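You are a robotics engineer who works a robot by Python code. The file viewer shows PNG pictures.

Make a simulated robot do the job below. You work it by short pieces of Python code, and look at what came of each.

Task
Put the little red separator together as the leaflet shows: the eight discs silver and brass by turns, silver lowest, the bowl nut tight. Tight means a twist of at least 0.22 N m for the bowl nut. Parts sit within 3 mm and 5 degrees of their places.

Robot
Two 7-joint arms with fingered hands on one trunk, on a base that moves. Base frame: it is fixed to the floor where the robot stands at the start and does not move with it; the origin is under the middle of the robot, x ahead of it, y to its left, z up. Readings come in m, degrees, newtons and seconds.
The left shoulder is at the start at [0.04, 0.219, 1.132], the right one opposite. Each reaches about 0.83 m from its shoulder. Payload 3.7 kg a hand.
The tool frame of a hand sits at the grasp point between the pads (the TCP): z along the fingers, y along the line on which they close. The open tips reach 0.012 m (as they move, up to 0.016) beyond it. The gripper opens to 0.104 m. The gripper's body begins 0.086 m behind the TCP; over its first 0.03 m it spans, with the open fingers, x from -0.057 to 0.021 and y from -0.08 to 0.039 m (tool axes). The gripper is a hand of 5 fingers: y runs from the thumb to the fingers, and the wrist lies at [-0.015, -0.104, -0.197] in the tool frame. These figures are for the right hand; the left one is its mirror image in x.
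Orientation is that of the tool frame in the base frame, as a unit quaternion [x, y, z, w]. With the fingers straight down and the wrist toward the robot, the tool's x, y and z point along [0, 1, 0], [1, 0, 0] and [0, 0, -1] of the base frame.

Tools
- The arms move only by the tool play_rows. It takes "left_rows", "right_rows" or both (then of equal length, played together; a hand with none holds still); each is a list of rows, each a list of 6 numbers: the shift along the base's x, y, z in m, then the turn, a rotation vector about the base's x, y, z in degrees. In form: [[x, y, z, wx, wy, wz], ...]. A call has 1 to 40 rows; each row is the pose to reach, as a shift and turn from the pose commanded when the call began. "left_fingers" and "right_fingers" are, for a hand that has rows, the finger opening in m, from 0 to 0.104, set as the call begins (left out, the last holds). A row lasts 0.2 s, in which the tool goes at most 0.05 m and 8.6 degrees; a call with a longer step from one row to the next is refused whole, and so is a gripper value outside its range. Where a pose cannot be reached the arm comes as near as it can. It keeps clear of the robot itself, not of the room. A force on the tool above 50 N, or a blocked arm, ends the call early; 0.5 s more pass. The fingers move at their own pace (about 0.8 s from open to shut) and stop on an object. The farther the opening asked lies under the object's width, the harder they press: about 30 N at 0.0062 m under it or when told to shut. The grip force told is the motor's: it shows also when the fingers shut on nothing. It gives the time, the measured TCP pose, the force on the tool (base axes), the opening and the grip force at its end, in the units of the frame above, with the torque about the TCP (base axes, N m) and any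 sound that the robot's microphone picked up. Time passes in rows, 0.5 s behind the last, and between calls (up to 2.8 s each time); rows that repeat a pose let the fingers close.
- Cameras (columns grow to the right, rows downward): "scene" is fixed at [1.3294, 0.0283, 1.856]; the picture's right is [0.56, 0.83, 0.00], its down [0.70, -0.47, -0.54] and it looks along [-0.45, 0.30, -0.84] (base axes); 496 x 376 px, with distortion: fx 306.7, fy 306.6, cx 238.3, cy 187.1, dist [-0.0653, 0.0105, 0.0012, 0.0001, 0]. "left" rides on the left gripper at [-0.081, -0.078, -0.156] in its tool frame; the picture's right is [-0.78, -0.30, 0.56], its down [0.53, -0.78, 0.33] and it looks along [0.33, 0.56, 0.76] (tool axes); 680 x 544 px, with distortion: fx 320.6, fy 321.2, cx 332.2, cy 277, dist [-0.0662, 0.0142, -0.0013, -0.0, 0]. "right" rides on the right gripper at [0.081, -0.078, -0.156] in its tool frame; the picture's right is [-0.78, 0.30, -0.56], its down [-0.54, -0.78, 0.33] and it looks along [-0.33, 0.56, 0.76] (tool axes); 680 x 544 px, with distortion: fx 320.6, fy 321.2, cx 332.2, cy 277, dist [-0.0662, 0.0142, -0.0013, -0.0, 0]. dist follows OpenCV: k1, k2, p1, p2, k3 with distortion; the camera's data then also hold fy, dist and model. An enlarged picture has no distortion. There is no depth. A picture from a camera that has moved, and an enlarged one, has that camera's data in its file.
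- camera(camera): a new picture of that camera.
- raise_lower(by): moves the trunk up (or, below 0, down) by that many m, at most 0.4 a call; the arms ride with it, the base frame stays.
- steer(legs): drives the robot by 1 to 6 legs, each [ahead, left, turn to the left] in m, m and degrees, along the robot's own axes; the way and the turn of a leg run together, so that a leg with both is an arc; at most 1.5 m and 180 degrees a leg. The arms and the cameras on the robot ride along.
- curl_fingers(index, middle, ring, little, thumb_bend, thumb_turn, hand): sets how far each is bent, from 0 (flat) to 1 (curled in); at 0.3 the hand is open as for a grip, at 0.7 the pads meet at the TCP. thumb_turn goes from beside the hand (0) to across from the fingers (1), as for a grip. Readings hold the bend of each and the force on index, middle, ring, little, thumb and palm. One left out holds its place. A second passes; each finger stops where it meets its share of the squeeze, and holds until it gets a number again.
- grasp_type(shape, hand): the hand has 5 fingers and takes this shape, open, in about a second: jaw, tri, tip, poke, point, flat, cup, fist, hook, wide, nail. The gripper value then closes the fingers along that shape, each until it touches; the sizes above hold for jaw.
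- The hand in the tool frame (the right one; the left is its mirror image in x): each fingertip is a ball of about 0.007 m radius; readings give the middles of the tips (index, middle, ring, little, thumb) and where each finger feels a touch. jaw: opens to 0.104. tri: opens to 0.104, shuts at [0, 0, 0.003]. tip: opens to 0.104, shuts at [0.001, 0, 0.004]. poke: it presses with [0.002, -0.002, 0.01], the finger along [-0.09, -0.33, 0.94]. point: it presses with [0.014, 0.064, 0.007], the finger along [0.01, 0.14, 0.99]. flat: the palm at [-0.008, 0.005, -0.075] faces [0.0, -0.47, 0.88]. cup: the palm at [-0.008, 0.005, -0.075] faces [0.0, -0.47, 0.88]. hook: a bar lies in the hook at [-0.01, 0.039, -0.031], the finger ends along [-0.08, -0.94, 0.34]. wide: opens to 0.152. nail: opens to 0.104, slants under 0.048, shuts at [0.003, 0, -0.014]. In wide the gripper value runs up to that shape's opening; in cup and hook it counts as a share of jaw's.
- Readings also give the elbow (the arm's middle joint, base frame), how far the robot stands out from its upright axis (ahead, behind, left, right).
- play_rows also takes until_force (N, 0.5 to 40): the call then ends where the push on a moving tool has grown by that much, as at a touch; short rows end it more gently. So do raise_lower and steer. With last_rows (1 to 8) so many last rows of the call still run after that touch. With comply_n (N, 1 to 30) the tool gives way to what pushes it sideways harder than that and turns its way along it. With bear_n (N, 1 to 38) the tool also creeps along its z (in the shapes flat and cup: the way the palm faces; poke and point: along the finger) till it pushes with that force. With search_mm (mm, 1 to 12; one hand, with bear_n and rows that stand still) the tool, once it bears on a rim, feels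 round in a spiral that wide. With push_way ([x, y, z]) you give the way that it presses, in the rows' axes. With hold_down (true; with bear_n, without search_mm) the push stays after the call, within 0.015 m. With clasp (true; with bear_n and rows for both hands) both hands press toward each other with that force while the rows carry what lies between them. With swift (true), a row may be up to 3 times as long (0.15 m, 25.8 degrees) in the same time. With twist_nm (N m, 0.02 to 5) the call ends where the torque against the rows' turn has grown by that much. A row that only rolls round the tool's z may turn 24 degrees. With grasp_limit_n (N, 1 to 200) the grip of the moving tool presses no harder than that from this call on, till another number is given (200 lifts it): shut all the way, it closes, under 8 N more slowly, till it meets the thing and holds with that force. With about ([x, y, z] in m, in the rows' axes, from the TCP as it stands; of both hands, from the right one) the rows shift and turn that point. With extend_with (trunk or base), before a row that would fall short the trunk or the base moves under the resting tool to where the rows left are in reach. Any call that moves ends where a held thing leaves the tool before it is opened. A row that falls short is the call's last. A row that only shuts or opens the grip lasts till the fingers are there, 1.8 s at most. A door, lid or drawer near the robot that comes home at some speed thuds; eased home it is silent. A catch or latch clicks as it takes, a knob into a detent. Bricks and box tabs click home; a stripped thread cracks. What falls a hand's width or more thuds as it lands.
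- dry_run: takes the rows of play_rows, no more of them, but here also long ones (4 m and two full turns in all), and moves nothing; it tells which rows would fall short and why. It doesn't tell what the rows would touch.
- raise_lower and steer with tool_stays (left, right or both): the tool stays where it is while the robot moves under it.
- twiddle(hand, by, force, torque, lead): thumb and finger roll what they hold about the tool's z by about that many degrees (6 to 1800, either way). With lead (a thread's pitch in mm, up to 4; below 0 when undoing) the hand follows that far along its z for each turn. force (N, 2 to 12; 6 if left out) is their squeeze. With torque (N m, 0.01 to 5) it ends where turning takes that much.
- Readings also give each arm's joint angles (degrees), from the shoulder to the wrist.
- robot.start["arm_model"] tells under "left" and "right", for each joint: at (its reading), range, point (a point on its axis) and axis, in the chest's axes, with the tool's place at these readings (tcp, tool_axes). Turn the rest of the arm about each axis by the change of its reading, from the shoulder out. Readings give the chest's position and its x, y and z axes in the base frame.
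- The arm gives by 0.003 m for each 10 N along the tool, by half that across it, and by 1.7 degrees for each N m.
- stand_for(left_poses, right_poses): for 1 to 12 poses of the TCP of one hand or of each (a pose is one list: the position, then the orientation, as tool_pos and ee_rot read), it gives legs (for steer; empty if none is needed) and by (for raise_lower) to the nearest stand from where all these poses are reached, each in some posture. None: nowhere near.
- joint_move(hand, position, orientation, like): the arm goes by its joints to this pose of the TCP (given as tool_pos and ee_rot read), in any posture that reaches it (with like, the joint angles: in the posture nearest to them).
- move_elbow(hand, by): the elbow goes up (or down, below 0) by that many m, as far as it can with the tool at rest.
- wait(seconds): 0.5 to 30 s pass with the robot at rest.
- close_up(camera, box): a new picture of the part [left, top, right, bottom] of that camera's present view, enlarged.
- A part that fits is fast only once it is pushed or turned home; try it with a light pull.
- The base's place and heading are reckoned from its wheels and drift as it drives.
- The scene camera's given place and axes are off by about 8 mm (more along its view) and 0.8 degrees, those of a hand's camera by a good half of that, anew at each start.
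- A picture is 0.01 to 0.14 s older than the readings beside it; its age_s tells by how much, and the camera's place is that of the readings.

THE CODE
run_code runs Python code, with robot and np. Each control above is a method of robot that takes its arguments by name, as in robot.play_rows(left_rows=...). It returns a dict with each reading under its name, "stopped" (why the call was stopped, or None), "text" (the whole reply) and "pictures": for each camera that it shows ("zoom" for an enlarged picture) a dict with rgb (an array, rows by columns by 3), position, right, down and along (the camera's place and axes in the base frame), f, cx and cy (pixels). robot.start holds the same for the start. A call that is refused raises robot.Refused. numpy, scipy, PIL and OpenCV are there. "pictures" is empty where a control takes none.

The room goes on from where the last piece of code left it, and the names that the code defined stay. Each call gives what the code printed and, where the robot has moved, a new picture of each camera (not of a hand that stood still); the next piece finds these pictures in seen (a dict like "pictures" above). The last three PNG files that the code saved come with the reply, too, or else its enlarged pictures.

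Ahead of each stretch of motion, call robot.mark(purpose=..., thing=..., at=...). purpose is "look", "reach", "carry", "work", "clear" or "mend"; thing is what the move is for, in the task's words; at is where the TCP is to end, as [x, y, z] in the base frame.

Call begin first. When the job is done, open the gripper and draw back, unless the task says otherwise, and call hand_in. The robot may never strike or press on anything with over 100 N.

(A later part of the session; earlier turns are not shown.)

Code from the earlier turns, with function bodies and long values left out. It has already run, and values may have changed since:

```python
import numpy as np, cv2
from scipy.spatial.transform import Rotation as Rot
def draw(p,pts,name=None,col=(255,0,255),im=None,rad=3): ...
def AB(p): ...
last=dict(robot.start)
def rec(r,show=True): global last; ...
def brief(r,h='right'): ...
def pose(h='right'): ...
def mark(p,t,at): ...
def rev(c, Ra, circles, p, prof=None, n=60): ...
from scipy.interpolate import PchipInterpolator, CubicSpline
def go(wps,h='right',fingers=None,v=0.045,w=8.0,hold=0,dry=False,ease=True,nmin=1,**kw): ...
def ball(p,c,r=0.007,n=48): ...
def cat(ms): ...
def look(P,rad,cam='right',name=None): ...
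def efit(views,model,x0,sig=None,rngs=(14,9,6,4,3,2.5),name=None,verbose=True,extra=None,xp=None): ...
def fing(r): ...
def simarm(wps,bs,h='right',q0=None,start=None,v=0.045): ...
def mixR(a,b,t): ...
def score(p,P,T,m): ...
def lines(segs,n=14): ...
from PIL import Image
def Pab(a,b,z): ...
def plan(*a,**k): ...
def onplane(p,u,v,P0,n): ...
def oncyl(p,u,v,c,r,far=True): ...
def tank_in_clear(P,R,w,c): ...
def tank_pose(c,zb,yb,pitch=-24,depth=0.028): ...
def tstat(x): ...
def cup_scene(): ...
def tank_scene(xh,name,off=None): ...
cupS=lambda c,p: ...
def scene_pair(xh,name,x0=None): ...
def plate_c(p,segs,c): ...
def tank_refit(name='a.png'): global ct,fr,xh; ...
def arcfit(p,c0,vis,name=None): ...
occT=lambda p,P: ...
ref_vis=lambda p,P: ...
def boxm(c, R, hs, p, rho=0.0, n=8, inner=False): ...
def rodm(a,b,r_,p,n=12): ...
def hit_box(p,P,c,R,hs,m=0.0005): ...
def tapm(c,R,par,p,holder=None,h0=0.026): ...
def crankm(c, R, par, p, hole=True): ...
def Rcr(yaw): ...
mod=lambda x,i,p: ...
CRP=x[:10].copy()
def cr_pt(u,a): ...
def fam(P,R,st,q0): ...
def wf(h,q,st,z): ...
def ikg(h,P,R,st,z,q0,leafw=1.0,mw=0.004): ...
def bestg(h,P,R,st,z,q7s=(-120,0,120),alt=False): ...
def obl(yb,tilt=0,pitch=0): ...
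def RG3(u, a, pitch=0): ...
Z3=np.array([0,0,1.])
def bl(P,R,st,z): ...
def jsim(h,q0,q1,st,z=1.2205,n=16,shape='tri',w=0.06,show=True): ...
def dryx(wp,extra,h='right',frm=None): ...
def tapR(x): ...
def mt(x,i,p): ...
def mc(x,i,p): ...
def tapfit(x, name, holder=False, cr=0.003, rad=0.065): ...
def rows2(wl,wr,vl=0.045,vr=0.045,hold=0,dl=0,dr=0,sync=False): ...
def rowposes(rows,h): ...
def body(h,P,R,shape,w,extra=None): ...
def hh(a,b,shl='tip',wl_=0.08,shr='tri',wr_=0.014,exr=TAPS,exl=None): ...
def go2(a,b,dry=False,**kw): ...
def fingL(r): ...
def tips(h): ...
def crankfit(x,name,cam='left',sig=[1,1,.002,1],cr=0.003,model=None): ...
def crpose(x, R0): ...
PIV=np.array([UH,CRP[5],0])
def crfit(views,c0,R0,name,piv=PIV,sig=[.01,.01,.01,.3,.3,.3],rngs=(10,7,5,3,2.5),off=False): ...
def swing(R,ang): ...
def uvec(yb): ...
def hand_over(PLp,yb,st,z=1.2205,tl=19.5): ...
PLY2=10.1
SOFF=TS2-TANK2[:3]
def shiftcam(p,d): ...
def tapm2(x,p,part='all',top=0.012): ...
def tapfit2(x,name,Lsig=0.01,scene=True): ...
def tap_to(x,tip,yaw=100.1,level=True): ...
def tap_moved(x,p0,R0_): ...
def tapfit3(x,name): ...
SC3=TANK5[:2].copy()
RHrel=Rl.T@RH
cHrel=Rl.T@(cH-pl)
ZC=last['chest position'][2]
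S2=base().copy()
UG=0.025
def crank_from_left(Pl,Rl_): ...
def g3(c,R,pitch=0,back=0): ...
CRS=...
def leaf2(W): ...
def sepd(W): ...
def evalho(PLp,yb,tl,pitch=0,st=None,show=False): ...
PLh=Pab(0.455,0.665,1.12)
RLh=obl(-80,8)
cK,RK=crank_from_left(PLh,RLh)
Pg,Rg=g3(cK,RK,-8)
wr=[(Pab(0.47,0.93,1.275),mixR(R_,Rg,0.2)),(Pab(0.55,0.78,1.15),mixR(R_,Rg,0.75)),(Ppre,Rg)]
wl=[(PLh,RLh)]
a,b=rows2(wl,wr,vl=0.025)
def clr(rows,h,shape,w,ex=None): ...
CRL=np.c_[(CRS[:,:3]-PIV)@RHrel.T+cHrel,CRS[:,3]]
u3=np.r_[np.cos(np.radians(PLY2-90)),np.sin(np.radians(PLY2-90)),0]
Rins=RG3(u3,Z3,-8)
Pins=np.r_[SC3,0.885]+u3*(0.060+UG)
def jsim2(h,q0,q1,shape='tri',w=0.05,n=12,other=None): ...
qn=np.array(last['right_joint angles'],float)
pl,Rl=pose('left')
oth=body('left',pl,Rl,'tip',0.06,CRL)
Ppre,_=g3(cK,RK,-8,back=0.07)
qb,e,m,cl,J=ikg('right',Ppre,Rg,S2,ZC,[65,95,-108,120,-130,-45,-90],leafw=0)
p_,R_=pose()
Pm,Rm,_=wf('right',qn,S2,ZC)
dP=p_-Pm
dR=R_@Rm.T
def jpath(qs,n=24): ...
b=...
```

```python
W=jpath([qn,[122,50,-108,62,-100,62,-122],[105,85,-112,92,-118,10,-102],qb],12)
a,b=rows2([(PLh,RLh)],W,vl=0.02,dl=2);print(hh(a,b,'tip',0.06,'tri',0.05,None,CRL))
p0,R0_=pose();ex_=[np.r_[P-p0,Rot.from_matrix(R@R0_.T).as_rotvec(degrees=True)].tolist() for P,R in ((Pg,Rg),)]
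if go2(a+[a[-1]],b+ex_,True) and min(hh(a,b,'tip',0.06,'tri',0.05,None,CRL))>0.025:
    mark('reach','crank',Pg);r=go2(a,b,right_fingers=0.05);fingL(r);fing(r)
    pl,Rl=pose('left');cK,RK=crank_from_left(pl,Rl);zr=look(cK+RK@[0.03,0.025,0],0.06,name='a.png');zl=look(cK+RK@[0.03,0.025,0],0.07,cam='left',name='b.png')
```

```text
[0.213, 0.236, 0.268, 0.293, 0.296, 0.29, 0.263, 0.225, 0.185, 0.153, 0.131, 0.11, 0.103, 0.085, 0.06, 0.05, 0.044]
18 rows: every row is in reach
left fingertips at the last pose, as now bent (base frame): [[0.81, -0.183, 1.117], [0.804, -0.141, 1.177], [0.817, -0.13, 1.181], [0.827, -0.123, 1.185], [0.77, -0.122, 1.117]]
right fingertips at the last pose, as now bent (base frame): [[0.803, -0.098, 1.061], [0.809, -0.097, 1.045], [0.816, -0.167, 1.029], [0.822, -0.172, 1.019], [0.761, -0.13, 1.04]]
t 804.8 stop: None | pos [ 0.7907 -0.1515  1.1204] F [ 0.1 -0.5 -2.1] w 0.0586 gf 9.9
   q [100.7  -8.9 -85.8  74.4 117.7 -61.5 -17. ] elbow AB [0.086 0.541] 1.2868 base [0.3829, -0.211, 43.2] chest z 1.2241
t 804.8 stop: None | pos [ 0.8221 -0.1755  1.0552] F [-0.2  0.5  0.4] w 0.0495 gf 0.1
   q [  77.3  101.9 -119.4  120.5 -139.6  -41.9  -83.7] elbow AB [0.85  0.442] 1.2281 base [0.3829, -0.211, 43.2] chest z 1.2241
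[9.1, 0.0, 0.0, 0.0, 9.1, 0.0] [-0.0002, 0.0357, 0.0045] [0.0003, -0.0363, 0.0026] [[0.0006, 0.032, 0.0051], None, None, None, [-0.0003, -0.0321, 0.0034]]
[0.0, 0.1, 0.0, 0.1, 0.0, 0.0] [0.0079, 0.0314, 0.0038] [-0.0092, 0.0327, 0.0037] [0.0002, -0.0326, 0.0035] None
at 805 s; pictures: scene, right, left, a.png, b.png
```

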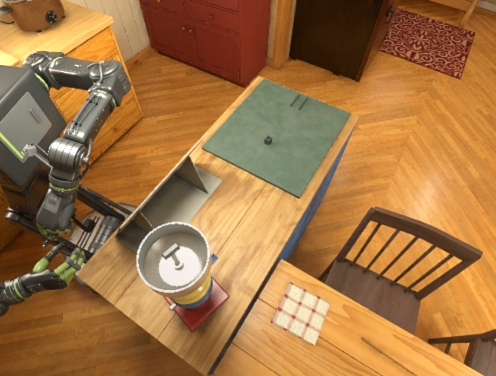

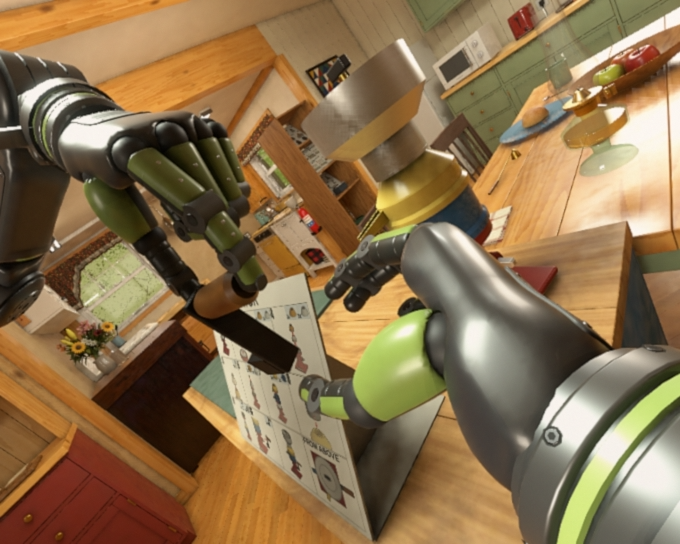

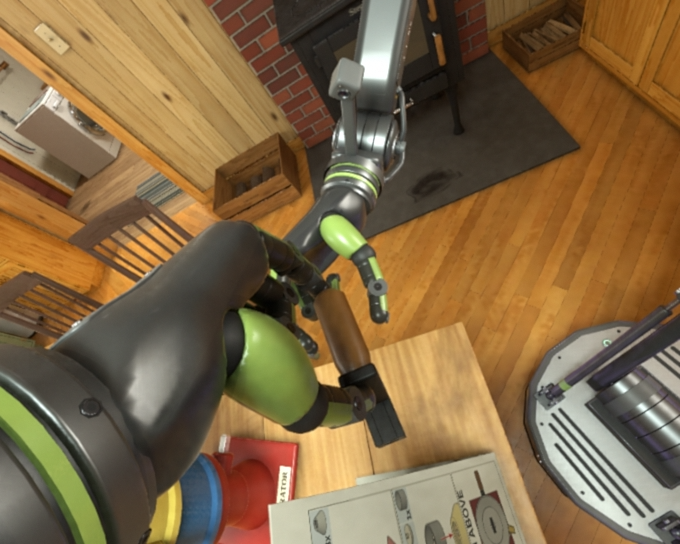

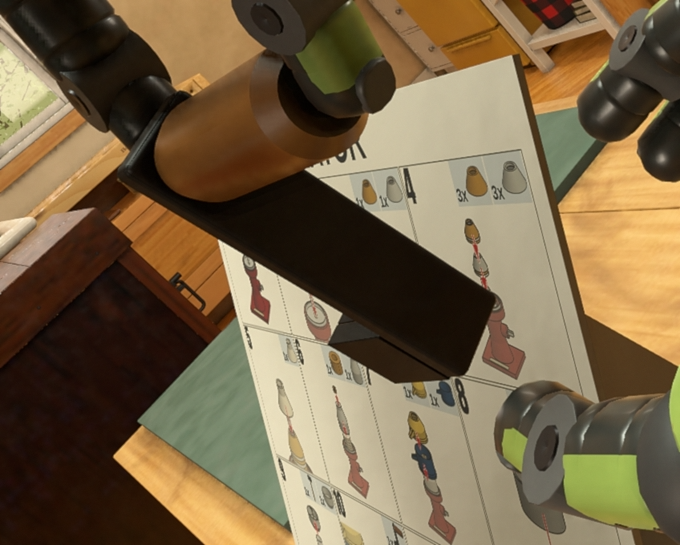

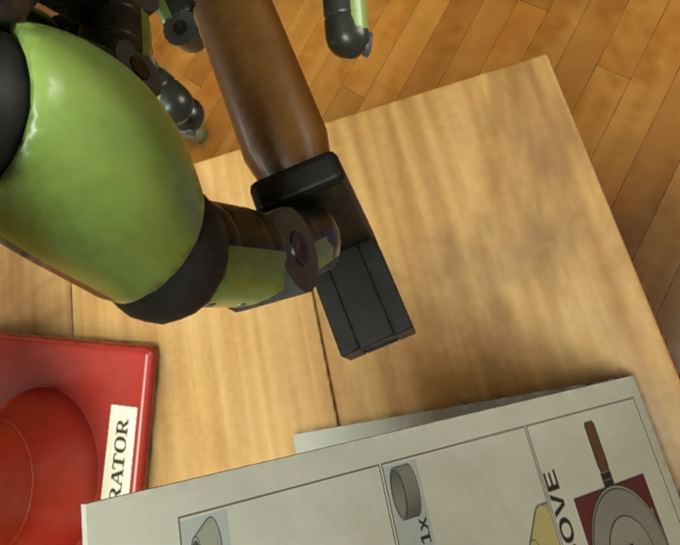

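```python
BLK=np.array([UG-0.0037,0,0])
def cr2(cK,RK,name,both=True,rad=0.06,off=True,cr=0.006):
    zr=look(cK+RK@[0.03,0.025,0],rad);V=[zr]
    if both: V.append(look(cK+RK@[0.03,0.025,0],0.07,cam='left'))
    best=(-1,0)
    if cr:
        g=np.arange(-cr,cr+1e-9,cr/6);P,T,m=crankm(cK,RK,CRP,zr)
        for dx in g:
            for dy in g:
                d=dx*np.array(zr['right'])+dy*np.array(zr['down']);s=score(zr,P+d,T,m)
                if s>best[0]: best=(s,d)
    d=best[1]+np.zeros(3)
    def m_(x,i,p):
        R=crpose(x,RK);return crankm(x[:3]-R@BLK+(x[6:9] if i>0 else 0),R,CRP,p)
    x0=np.r_[cK+RK@BLK+d,0,0,0,-d];xp=np.r_[cK+RK@BLK,np.zeros(6)]
    x,st=efit(V,m_,x0,sig=[.004]*3+[.1]*3+[.002 if off else 1e-5]*3,rngs=(10,7,5,3,2.5),name=name,verbose=False,xp=xp);R=crpose(x,RK);p_,R_=pose()
    M=RG3(R[:,0],R[:,1]).T@R_
    print(st,'off',x[6:9].round(4),'block in hand',(R_.T@(x[:3]-p_)).round(4),'hand rot rel (x,y,z)',Rot.from_matrix(M).as_rotvec(degrees=True).round(1),'moved',(x[:3]-xp[:3]).round(4),np.degrees(x[3:6]).round(1))
    return x[:3]-R@BLK,R
cK1,RK1=cr2(cK,RK,'a.png');cK1b,RK1b=cr2(cK,RK,'b.png',both=False)
TR=tips('right');zl=look(TR[[0,1,4]].mean(0),0.05,cam='left');im=None
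for i in (0,1,4): im=draw(zl,ball(zl,TR[i],0.007,24)[0],im=im,rad=1)
Image.fromarray(im).save('c.png')
```

```text
[(88, 98, 0.43), (90, 100, 0.41)] off [ 0.0018 -0.0027 -0.0009] block in hand [ 0.0019 -0.001   0.0748] hand rot rel (x,y,z) [-0.  -7.8 -0.5] moved [-0.0012 -0.0003 -0.0012] [-0.2  0.3 -0.1]
[(94, 98, 0.48)] off [0. 0. 0.] block in hand [ 0.002  -0.001   0.0746] hand rot rel (x,y,z) [ 0.1 -7.8 -0.5] moved [-0.0011 -0.0005 -0.0011] [-0.1  0.4 -0.3]
at 805 s; pictures: a.png, b.png, c.png
```

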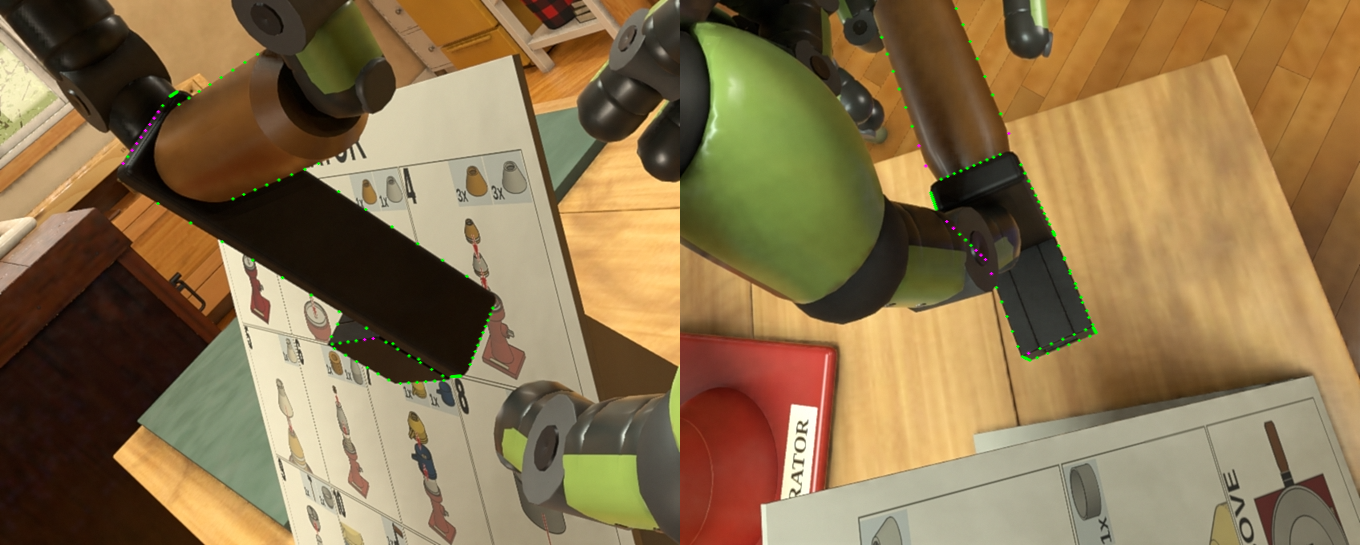

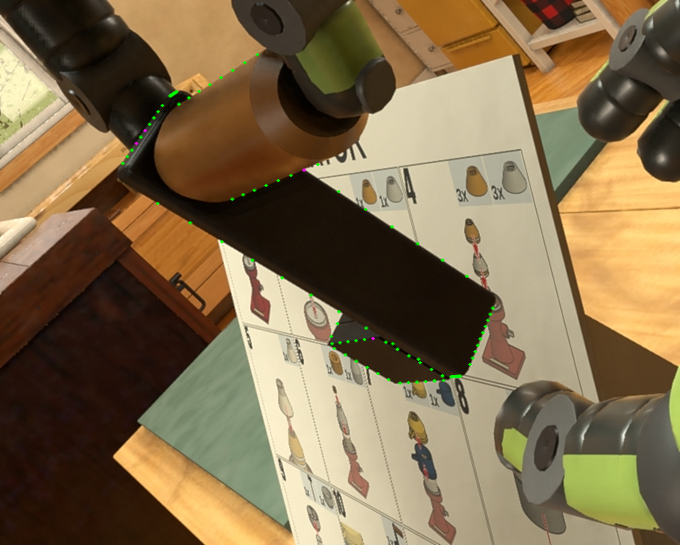

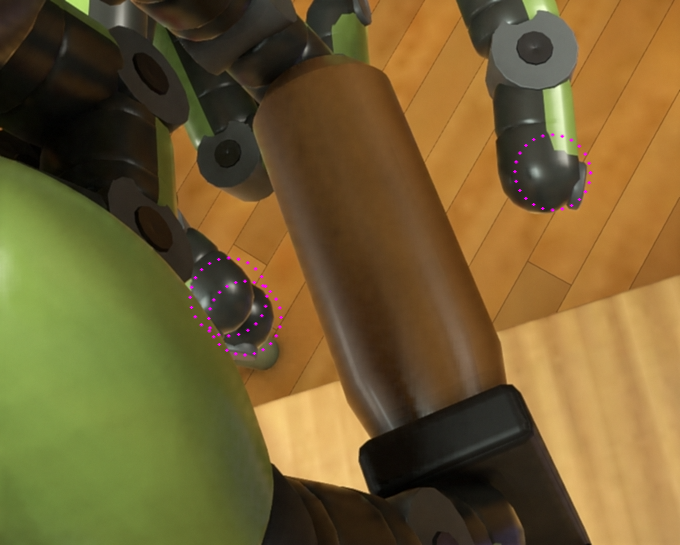

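```python
Pg,Rg=g3(cK1,RK1,-8);Pg=Pg+Rg@[0.0003,0,0]
if go([(Pg,Rg)],dry=True,v=0.025):
    mark('reach','crank',Pg);r=go([(Pg,Rg)],v=0.025,fingers=0.038);fing(r);fingL(r)
    cK2,RK2=cr2(cK1,RK1,'a.png',cr=0.003)
    TR=tips('right');zr=look(pose()[0],0.035);im=None
    for i in (0,1,4): im=draw(zr,ball(zr,TR[i],0.007,24)[0],im=im,rad=1)
    P,T,m=crankm(cK2,RK2,CRP,zr);im=draw(zr,P[m],im=im,rad=1,col=(0,255,0));Image.fromarray(im).save('b.png')
    zs=look(pose()[0]+SOFF,0.06,cam='scene',name='c.png')
```

```text
4 rows: every row is in reach
t 805.9 stop: None | pos [ 0.7833 -0.1161  1.0472] F [ 0.2 -0.5  0.5] w 0.0393 gf 0.1
   q [  78.7   92.3 -124.   127.7 -118.3  -36.1 -107.8] elbow AB [0.837 0.492] 1.2121 base [0.3829, -0.211, 43.2] chest z 1.2241
[0.0, 0.0, 0.1, 0.0, 0.0, 0.0] [0.008, 0.0256, 0.0039] [-0.0087, 0.026, 0.0047] [0.0002, -0.0268, 0.0015] None
[9.1, 0.1, 0.1, 0.0, 9.1, 0.1] [-0.0002, 0.0357, 0.0045] [0.0003, -0.0363, 0.0026] [[0.0, 0.0327, 0.0041], None, None, None, [-0.0002, -0.0314, 0.0034]]
[(83, 100, 0.49), (90, 100, 0.39)] off [ 0.0011 -0.0026  0.0008] block in hand [ 0.0001 -0.0006  0.0031] hand rot rel (x,y,z) [ 0.  -7.6 -0.2] moved [ 0.0003 -0.0002 -0.0001] [-0.3 -0.  -0.2]
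at 806 s; pictures: scene, right, a.png, b.png, c.png
```

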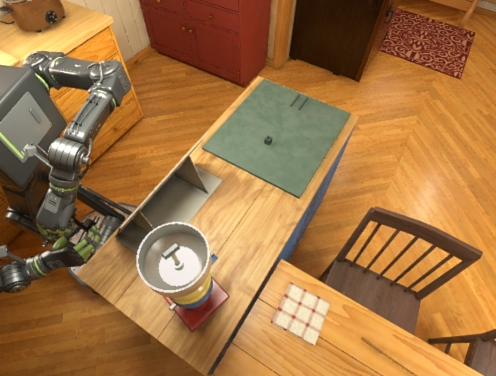

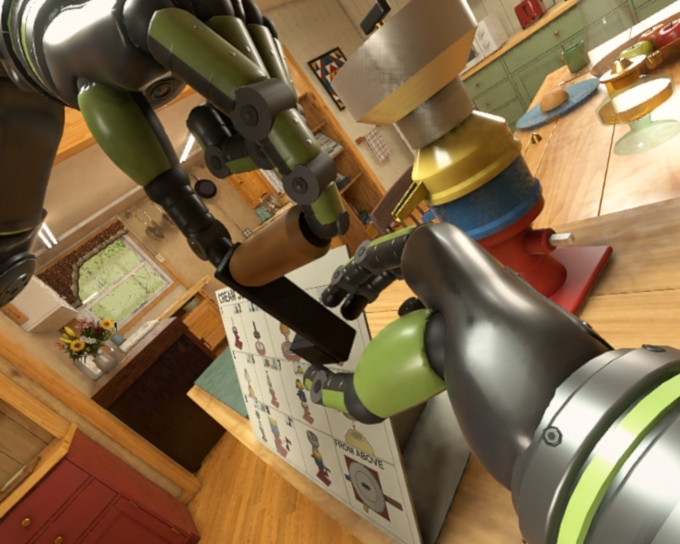

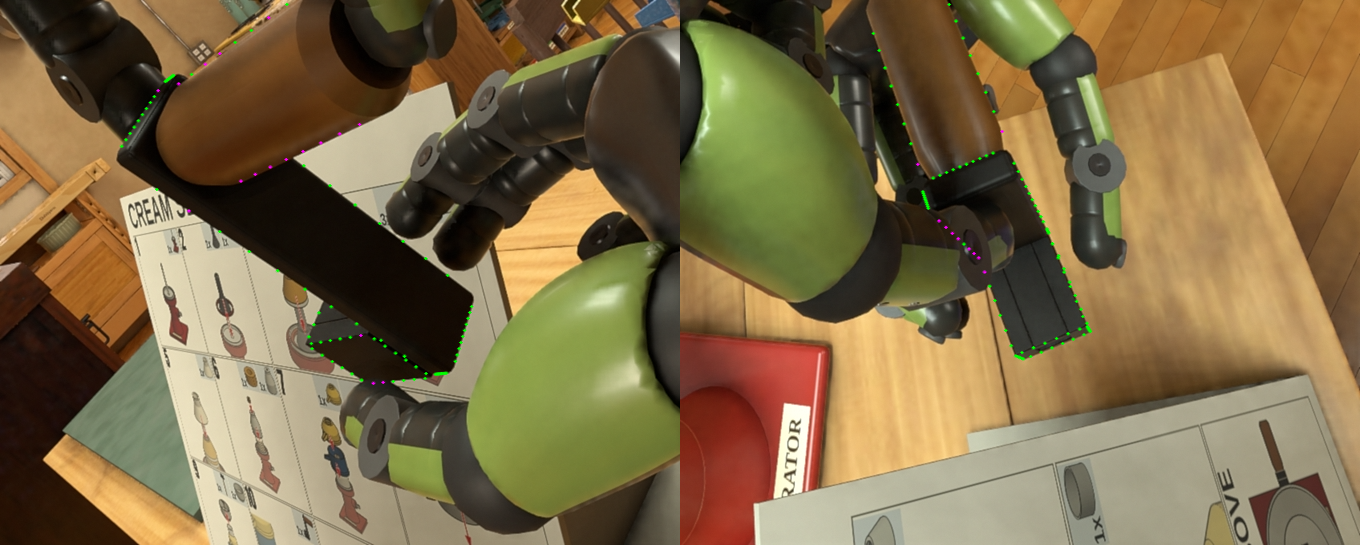

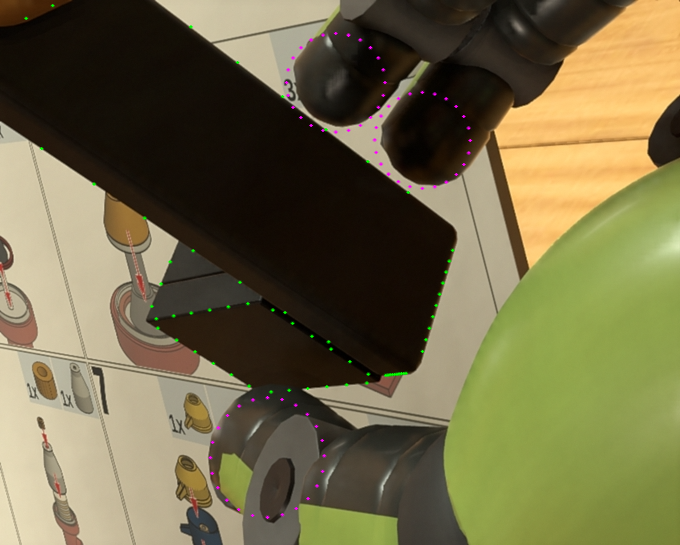

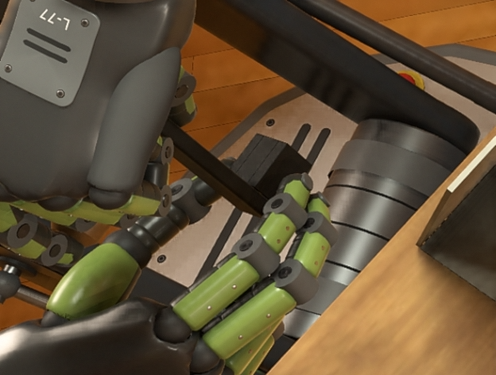

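```python
p_,R_=pose();mark('reach','crank',p_)
r=go([(p_,R_)],fingers=0.0,grasp_limit_n=14,hold=8);fing(r);fingL(r);print(r['right_mean force'],r['left_mean force'])
cK3,RK3=cr2(cK2,RK2,'a.png',cr=0.002)
ZSH0=look(np.r_[SC3,0.885]+u3*0.07,0.03,name='b.png')
```

```text
t 808.5 stop: None | pos [ 0.7835 -0.1165  1.0474] F [0.2 0.3 0.7] w 0.0153 gf 13.9
   q [  78.7   92.4 -123.9  127.7 -118.3  -36.  -107.8] elbow AB [0.835 0.494] 1.2144 base [0.3829, -0.211, 43.2] chest z 1.2241
[5.8, 7.1, 0.0, 0.0, 13.0, 0.0] [0.0078, 0.0136, 0.0039] [-0.0079, 0.0125, 0.0041] [0.0001, -0.0181, 0.0027] [[0.0077, 0.0098, 0.0035], [-0.0078, 0.0092, 0.0038], None, None, [-0.0002, -0.0129, 0.0031]]
[9.1, 0.0, 0.1, 0.0, 9.3, 0.0] [-0.0002, 0.0357, 0.0045] [0.0003, -0.0363, 0.0026] [[0.0004, 0.0321, 0.0044], None, None, None, [-0.0003, -0.0316, 0.0029]]
[-0.01, -0.05, 0.05] [0.01, 0.02, -1.46]
[(71, 100, 0.53), (90, 100, 0.46)] off [ 0.0015 -0.0025 -0.001 ] block in hand [-0.0001 -0.0002  0.0036] hand rot rel (x,y,z) [-0.3 -8.   0.4] moved [0.0003 0.0003 0.0001] [ 0.5 -0.3  0.5]
at 809 s; pictures: scene, right, a.png, b.png
```

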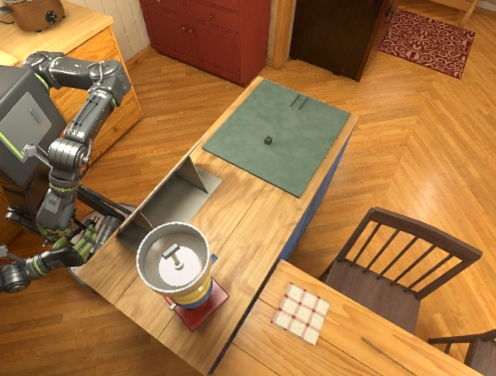

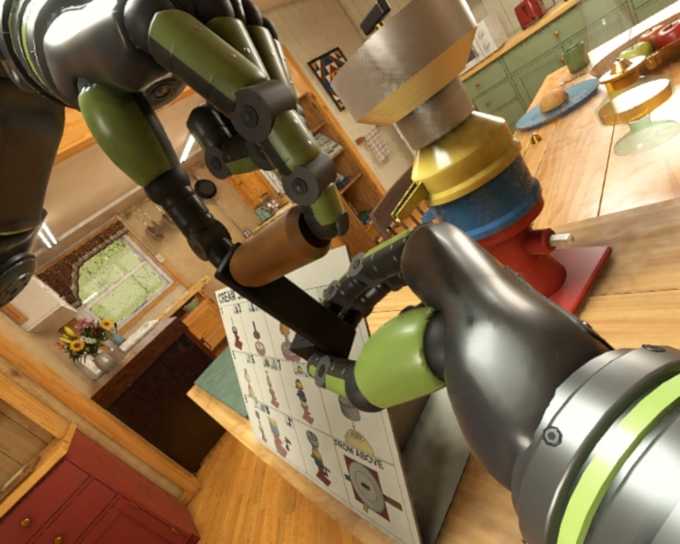

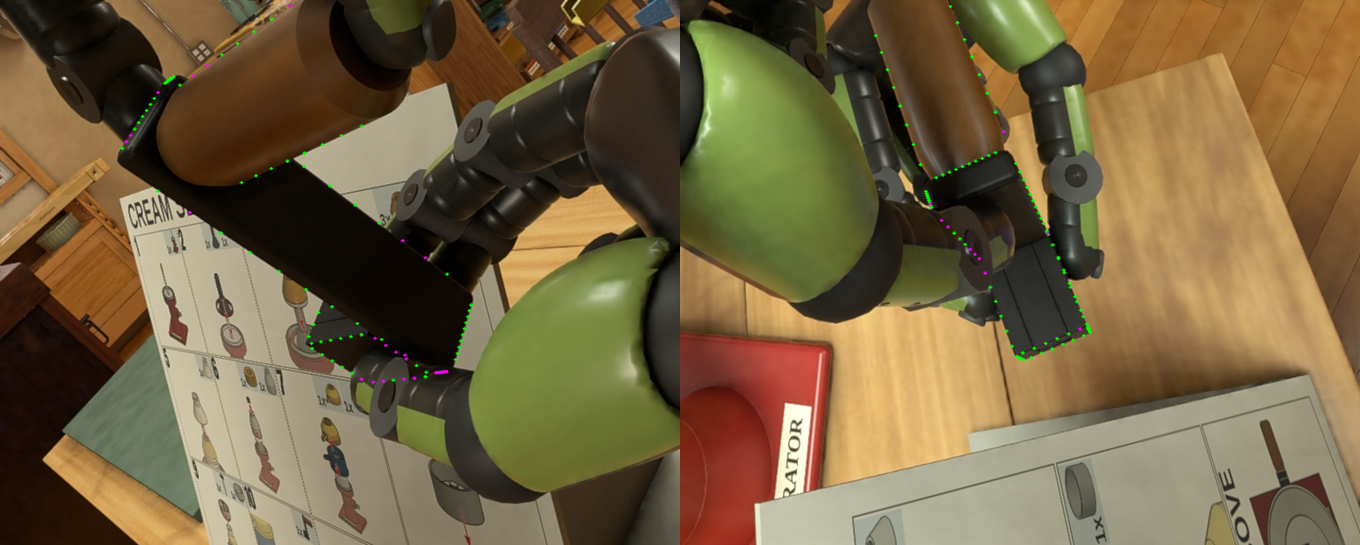

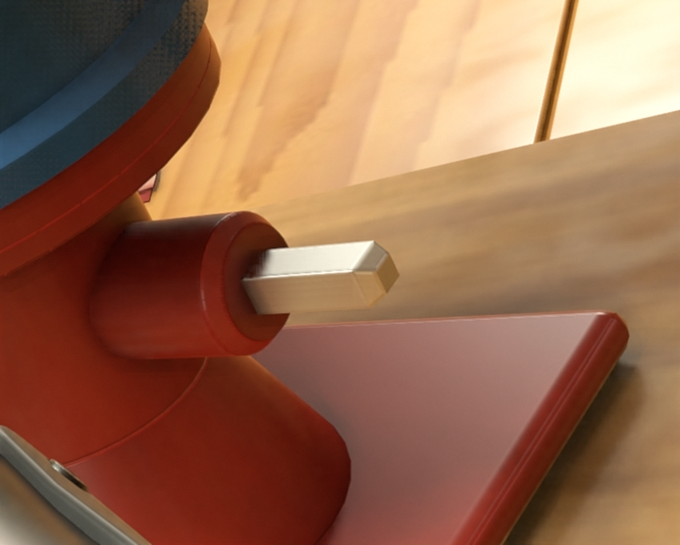

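```python
pl,Rl=pose('left');PLe=Pab(0.18,0.56,1.2)
wl=[(pl+Rl@[0,0,-0.045],Rl),(Pab(0.36,0.62,1.2),Rl),(PLe,obl(-60,0))]
rows=[[0]*6]*2+plan(wl,'left',v=0.04)
t=robot.dry_run(left_rows=rows)['text'].split('\n')[0];print(t)
b=[[0]*6]*len(rows);p_,R_=pose();CRR=np.c_[(CRS[:,:3]@RK3.T+cK3-p_)@R_,CRS[:,3]];print(hh(rows,b,'tip',0.09,'tri',0.022,CRR,None))
if 'every row' in t:
    mark('clear','crank',PLe);r=robot.play_rows(left_rows=rows,left_fingers=0.092);rec(r,False);brief(r,'left');brief(r);fing(r)
    cK4,RK4=cr2(cK3,RK3,'a.png',both=False,cr=0.002)
```

```text
every row is in reach
[0.005, 0.005, 0.008, 0.026, 0.046, 0.055, 0.062, 0.072, 0.09, 0.115, 0.143, 0.175, 0.197, 0.208]
t 812.6 stop: None | pos [0.586  0.0563 1.1992] F [1.  0.2 1.3] w 0.0942 gf 0.0
   q [113.6  46.7 -80.8 120.7 118.9 -66.3  -1.1] elbow AB [-0.153  0.357] 1.3186 base [0.3829, -0.211, 43.2] chest z 1.2242
t 812.6 stop: None | pos [ 0.7834 -0.1161  1.047 ] F [ 0.  -0.1 -0.5] w 0.0157 gf 13.9
   q [  78.7   92.5 -123.8  127.4 -118.8  -36.1 -107. ] elbow AB [0.838 0.489] 1.2112 base [0.3829, -0.211, 43.2] chest z 1.2242
[6.9, 7.4, 0.0, 0.0, 14.7, 0.0] [0.0078, 0.0136, 0.0039] [-0.0079, 0.0125, 0.0041] [0.0001, -0.0181, 0.0027] [[0.0084, 0.0087, 0.0041], [-0.0078, 0.009, 0.0033], None, None, [0.0, -0.0126, 0.0028]]
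[(64, 99, 0.49)] off [0. 0. 0.] block in hand [-0.0014  0.0008  0.0054] hand rot rel (x,y,z) [ 0.7 -9.  -0.4] moved [ 0.0001  0.0024 -0.0017] [ 0.6  1.2 -0.7]
at 813 s; pictures: scene, left, a.png
```

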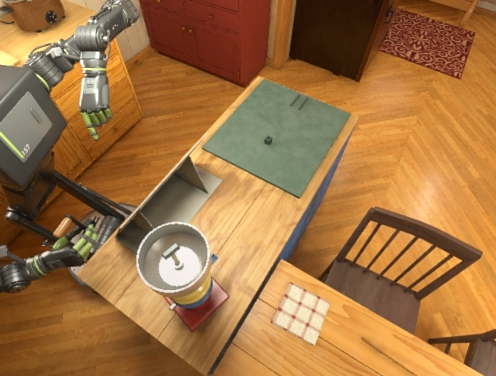

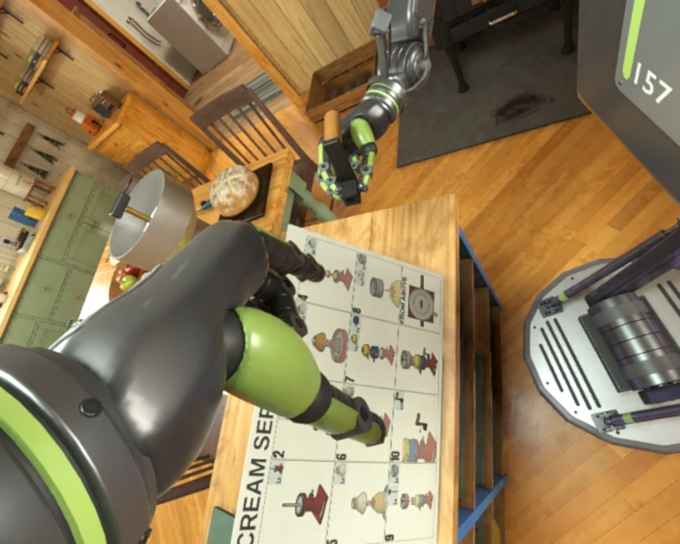

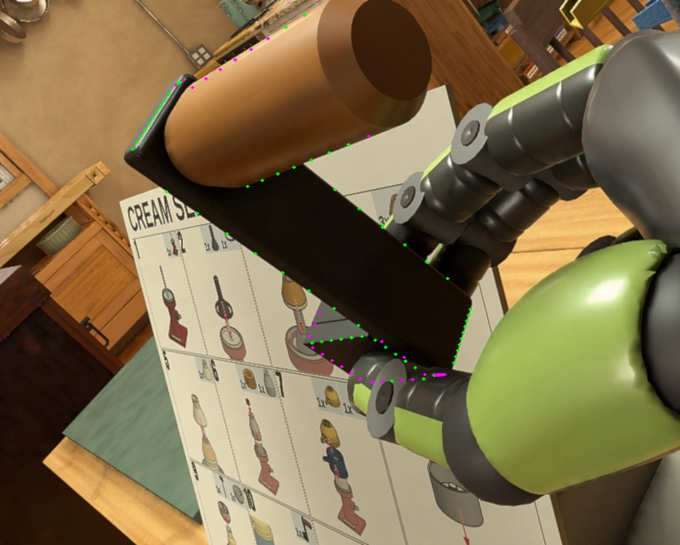

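```python
def shR(yaw,roll=0):
    u=np.array([np.cos(yaw),np.sin(yaw),0]);R=np.c_[u,Z3,np.cross(u,Z3)];return R@Rot.from_euler('x',roll).as_matrix()
def shaftm(c,R,par,p,collar=True,L0=0.003):
    # c: centre of the tip face, x out along the shaft
    hs,ht,lt,L,rc,ch=par;v=R.T@(np.array(p['position'])-c);seg=[];ms=[]
    for sa in(-1,1):
        for sn in(-1,1):
            vis=(sa*v[1]>hs) or (sn*v[2]>hs)
            seg.append(((-L+L0,sa*hs,sn*hs),(-lt-0.0005,sa*hs,sn*hs)));ms.append(vis)
    P,T,m=lines(seg,10);out=[(P@R.T+c,T@R.T,np.repeat(ms,10))];seg=[];ms=[]
    k=(hs-ht)/lt
    fv=lambda s,i:s*v[i]+k*v[0]>ht
    for s in(-1,1):
        for i in(1,2):
            def pt(x,h,t):
                q=[x,0,0];q[i]=s*h;q[3-i]=t*h;return tuple(q)
            seg.append((pt(0,ht,-.8),pt(0,ht,.8)));ms.append(v[0]>0 or fv(s,i))
            seg.append((pt(-lt,hs,-.8),pt(-lt,hs,.8)));ms.append(fv(s,i))
    for sa in(-1,1):
        for sn in(-1,1):
            a_,b_=np.array((-lt,sa*hs,sn*hs)),np.array((0,sa*ht,sn*ht));seg.append((a_*.8+b_*.2,a_*.2+b_*.8));ms.append(fv(sa,1) or fv(sn,2))
    P,T,m=lines(seg,4);out.append((P@R.T+c,T@R.T,np.repeat(ms,4)))
    if collar:
        P,T,m=rodm(c-R[:,0]*(L+ch+0.001),c-R[:,0]*(L+0.016),rc,p,8);out.append((P,T,m))
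        Ra=np.c_[R[:,1],R[:,2],R[:,0]];P,T,m=rev(c-R[:,0]*L,Ra,[(rc-ch,0,'all'),(rc,-ch,'near')],p,None,n=28)
        out.append((P,T,m&~hit_box(p,P,c-R[:,0]*L/2,R,[L/2,hs,hs],m=0.001)&(v[0]>0)))
    return cat(out)
SHP=np.array([0.005,0.0035,0.004,0.028,0.014,0.002])
t0=oncyl(ZSH0,388,277,SC3,0.086,far=False);print(t0, t0[:2]-SC3-u3[:2]*0.086)
t0=onplane(ZSH0,388,277,np.r_[SC3,0],np.cross(u3,Z3));print(t0,(t0[:2]-SC3)@u3[:2])
zs=shiftcam(look(t0+SOFF-u3*0.012,0.025,cam='scene',name='b.png'),SOFF)
im=draw(ZSH0,(lambda M:M[0][M[2]])(shaftm(t0,shR(np.radians(PLY2-90)),SHP,ZSH0)),rad=1,name='a.png')
im=draw(zs,(lambda M:M[0][M[2]])(shaftm(t0,shR(np.radians(PLY2-90)),SHP,zs)),rad=1,name='c.png')
```

```text
[ 1.0607 -0.0349  0.889 ] [-0.0066 -0.0009]
[ 1.0664 -0.0295  0.8839] 0.08142468868156551
at 813 s; pictures: b.png, a.png, c.png
```

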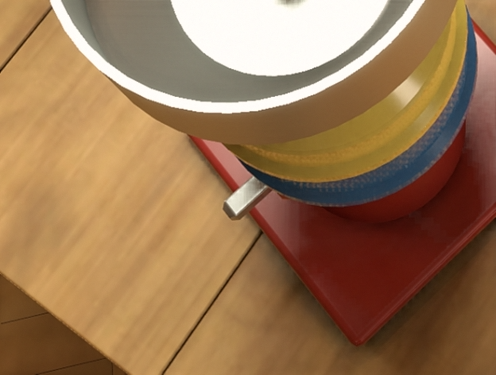

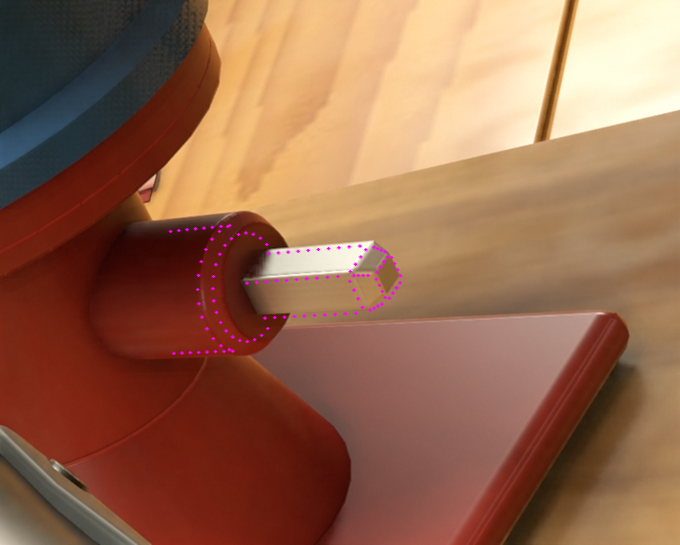

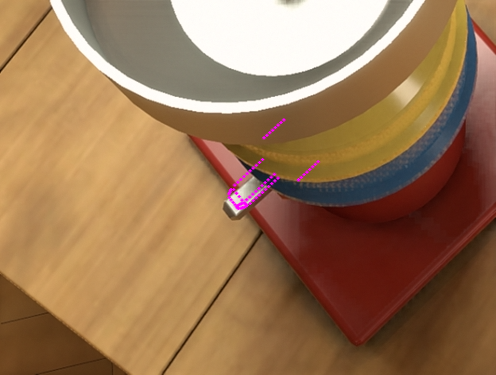

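```python
n3=np.cross(u3,Z3)
def msh(x,i,p): return shaftm(x[:3],shR(x[3],x[4]),x[5:11],p)
x0=np.r_[t0,np.radians(PLY2-90),0,SHP]
XS,st=efit([ZSH0],msh,x0,sig=[.003,.003,.003,.01,.1,.0002,.001,.001,.003,.002,.002],rngs=(8,5,3,2.5),name='a.png',extra=lambda y:[((y[:2]-SC3)@n3[:2])/0.0005])
print(np.degrees(XS[3:5]),XS[5:],(XS[:2]-SC3)@u3[:2]);SHP=XS[5:11].copy()
# crank model with the handle's end
def crankm2(c,R,par,p,ends=True):
    M=[crankm(c,R,par[:10],p)];bl,t,La,hr,hl=par[1],par[2],par[5],par[7],par[8];e=c+R@[bl+t+hl,La,0];v=R.T@(np.array(p['position'])-e)
    if v[0]>0: M.append(rev(e,np.c_[R[:,1],R[:,2],R[:,0]],[(par[10],0,'all'),(hr,-par[11],'all')],p,None,n=28))
    return cat(M)
def occl(p,P,h='right'):
    # hidden by the holding fingers
    p_,R_=pose(h);W,r_=body(h,p_,R_,'tri',0.018);o=np.array(p['position']);keep=np.linalg.norm(W-o,axis=1)>0.07;W,r_=W[keep],r_[keep]
    d=P-o;L=np.linalg.norm(d,axis=1);d/=L[:,None];s=(W-o)@d.T;dist=np.sqrt(np.maximum(0,((W-o)**2).sum(1)[:,None]-s**2))
    return ((dist<r_[:,None]+0.0008)&(s<L[None]+0.002)).any(0)
CRQ=np.r_[CRP,0.008,0.004]
zr=look(cK4+RK4@[0.045,0.035,0],0.058);zl=look(cK4+RK4@[0.03,0.035,0],0.05,cam='left',name='b.png')
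def mcr(x,i,p,par=None):
    R=crpose(x,RK4);P,T,m=crankm2(x[:3]-R@BLK+(x[6:9] if i>0 else 0),R,x[9:] if par is None else par,p);return P,T,m&~occl(p,P)
x0=np.r_[cK4+RK4@BLK,np.zeros(6),CRQ];P,T,m=mcr(x0,1,zl);best=(-1,0)
for dx in np.arange(-.008,.0081,.0007):
    for dy in np.arange(-.008,.0081,.0007):
        d=dx*np.array(zl['right'])+dy*np.array(zl['down']);s=score(zl,P+d,T,m)
        if s>best[0]: best=(s,d)
x0[6:9]=best[1]
XK,st=efit([zr,zl],mcr,x0,sig=[.002]*3+[.1]*3+[.003]*3+[.0002,.0004,.0003,.0002,.0003,.0005,.0005,.0003,.002,.0003,.001,.001],rngs=(14,10,7,5,3,2.5),name='c.png')
R=crpose(XK,RK4);p_,R_=pose();print(R_.T@(XK[:3]-p_),Rot.from_matrix(RG3(R[:,0],R[:,1]).T@R_).as_rotvec(degrees=True))
```

```text
fit [ 1.0665 -0.0297  0.885  -1.3932  0.0197  0.005   0.003   0.003   0.0251  0.016   0.003 ] [(103, 116, 0.35)]
[-79.8242   1.1314] [0.005  0.003  0.003  0.0251 0.016  0.003 ] 0.08169181819180987
fit [ 0.781  -0.1116  1.0458  0.0135  0.0059  0.0103  0.0011 -0.0007  0.0028  0.0107  0.0258  0.0081  0.0107  0.0108  0.0695  0.0095  0.0112  0.0519  0.0054
  0.0111  0.0057] [(81, 126, 0.36), (94, 117, 0.4)]
[-0.0006  0.0003  0.0052] [ 0.2688 -9.8922 -0.1948]
at 813 s; pictures: a.png, b.png, c.png
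```

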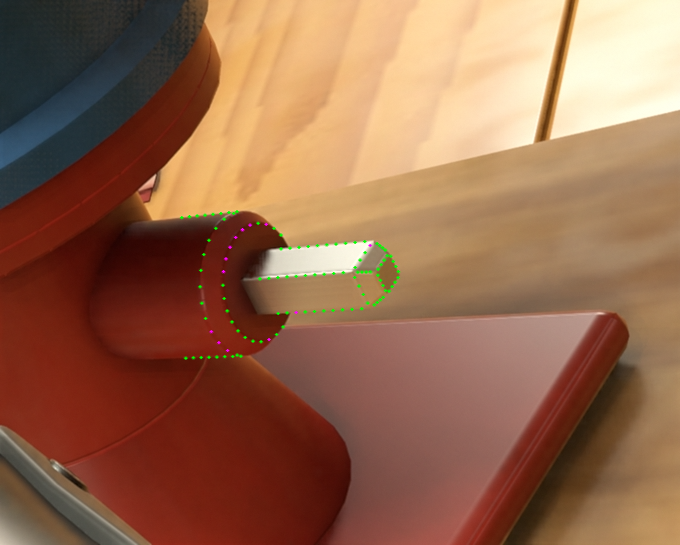

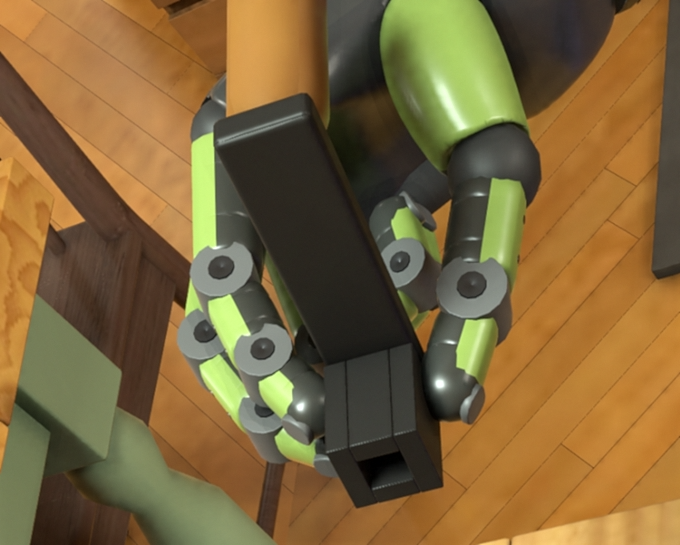

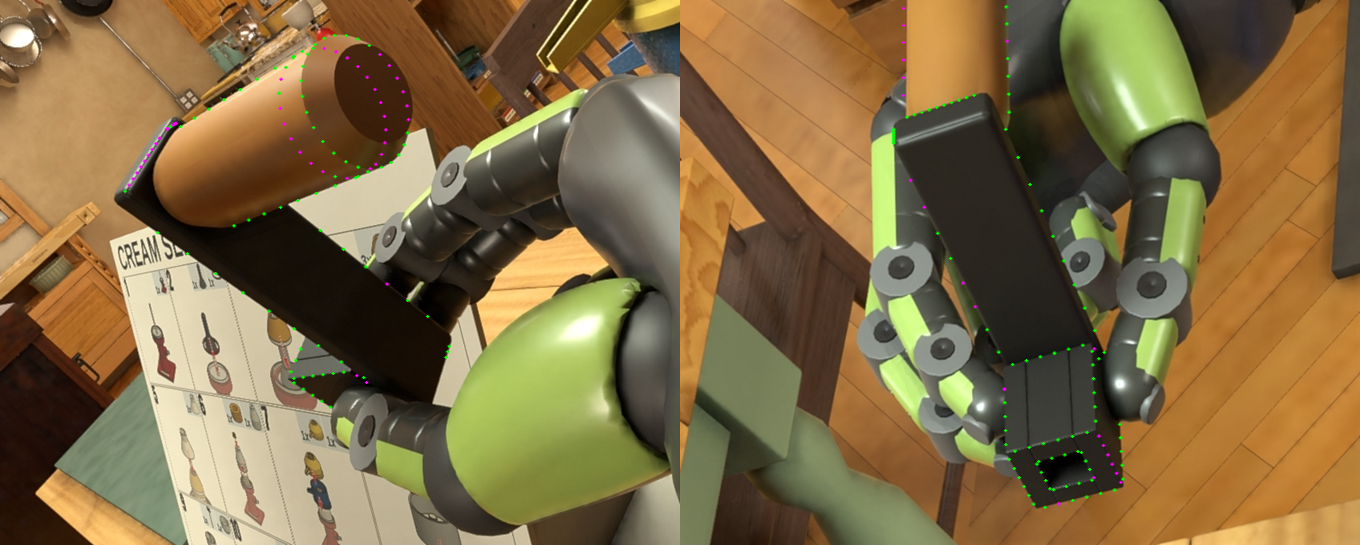

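```python
x0=XK.copy();x0[9:]=[0.0108,0.026,0.008,0.011,0.011,0.070,0.010,0.011,0.055,0.0054,0.008,0.003]
XK,st=efit([zr,zl],mcr,x0,sig=[.002]*3+[.1]*3+[.003]*3+[.0002,.0003,.0002,.0002,.0003,.0004,.0005,.0002,.001,.0002,.0005,.0005],rngs=(10,7,5,3,2.5),name='c.png')
CRQ=XK[9:].copy();RK5=crpose(XK,RK4);cK5=XK[:3]-RK5@BLK;p_,R_=pose();print(R_.T@(XK[:3]-p_),Rot.from_matrix(RG3(RK5[:,0],RK5[:,1]).T@R_).as_rotvec(degrees=True))
KREL=(R_.T@(cK5-p_),R_.T@RK5)
def crank_to(mouth,Rw,krel=None):
    c,R=KREL if krel is None else krel;Rh=Rw@R.T;return np.array(mouth)-Rh@c,Rh
RSH=shR(np.radians(PLY2-90));ST0=XS[:3].copy()
Pa,Ra=crank_to(ST0+u3*0.03,RSH);Pe,_=crank_to(ST0-u3*0.025,RSH);print(AB(Pa),Pa[2])
wp=[(Pab(0.49,0.76,1.0),mixR(R_,Ra,0.35)),(Pa+u3*0.015+[0,0,0.015]+n3*0.04,mixR(R_,Ra,0.9)),(Pa,Ra)]
CRR=np.c_[CRS[:,:3]@KREL[1].T+KREL[0],CRS[:,3]]
b=plan(wp,v=0.035);print(clr(b,'right','tri',0.02,CRR));dryx(wp,[(Pe,Ra,S2),(Pa+u3*0.05,Ra,S2)]);simarm(wp+[(Pe,Ra)],S2)
print(clr(plan([(Pe,Ra)])[-1:],'right','tri',0.02))
```

```text
fit [ 0.781  -0.1112  1.0456  0.016   0.0066  0.0116  0.002  -0.0015  0.0019  0.0108  0.026   0.008   0.0108  0.011   0.0697  0.0094  0.0112  0.0559  0.0054
  0.0081  0.004 ] [(112, 125, 0.36), (95, 117, 0.43)]
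[-0.0008  0.0004  0.0056] [  0.2308 -10.0435  -0.146 ]
[0.5059 0.9535] 0.8867037905055681
[[0.066 0.063 0.07  0.085 0.104 0.126 0.15  0.171 0.195 0.22  0.237 0.246]
 [0.198 0.189 0.177 0.165 0.15  0.135 0.113 0.093 0.076 0.062 0.052 0.048]
 [0.991 0.985 0.973 0.961 0.946 0.928 0.908 0.888 0.869 0.854 0.847 0.843]]
12 every row is in reach
arm axis to leaflet 0.077 at 0 / 11 ik err 0.0 q end [  65.   50. -119.   60.  -95.  -42.  -85.] elbow [0.69 0.64] 1.13
[[0.208]
 [0.013]
 [0.843]]
at 813 s; pictures: scene, c.png
```

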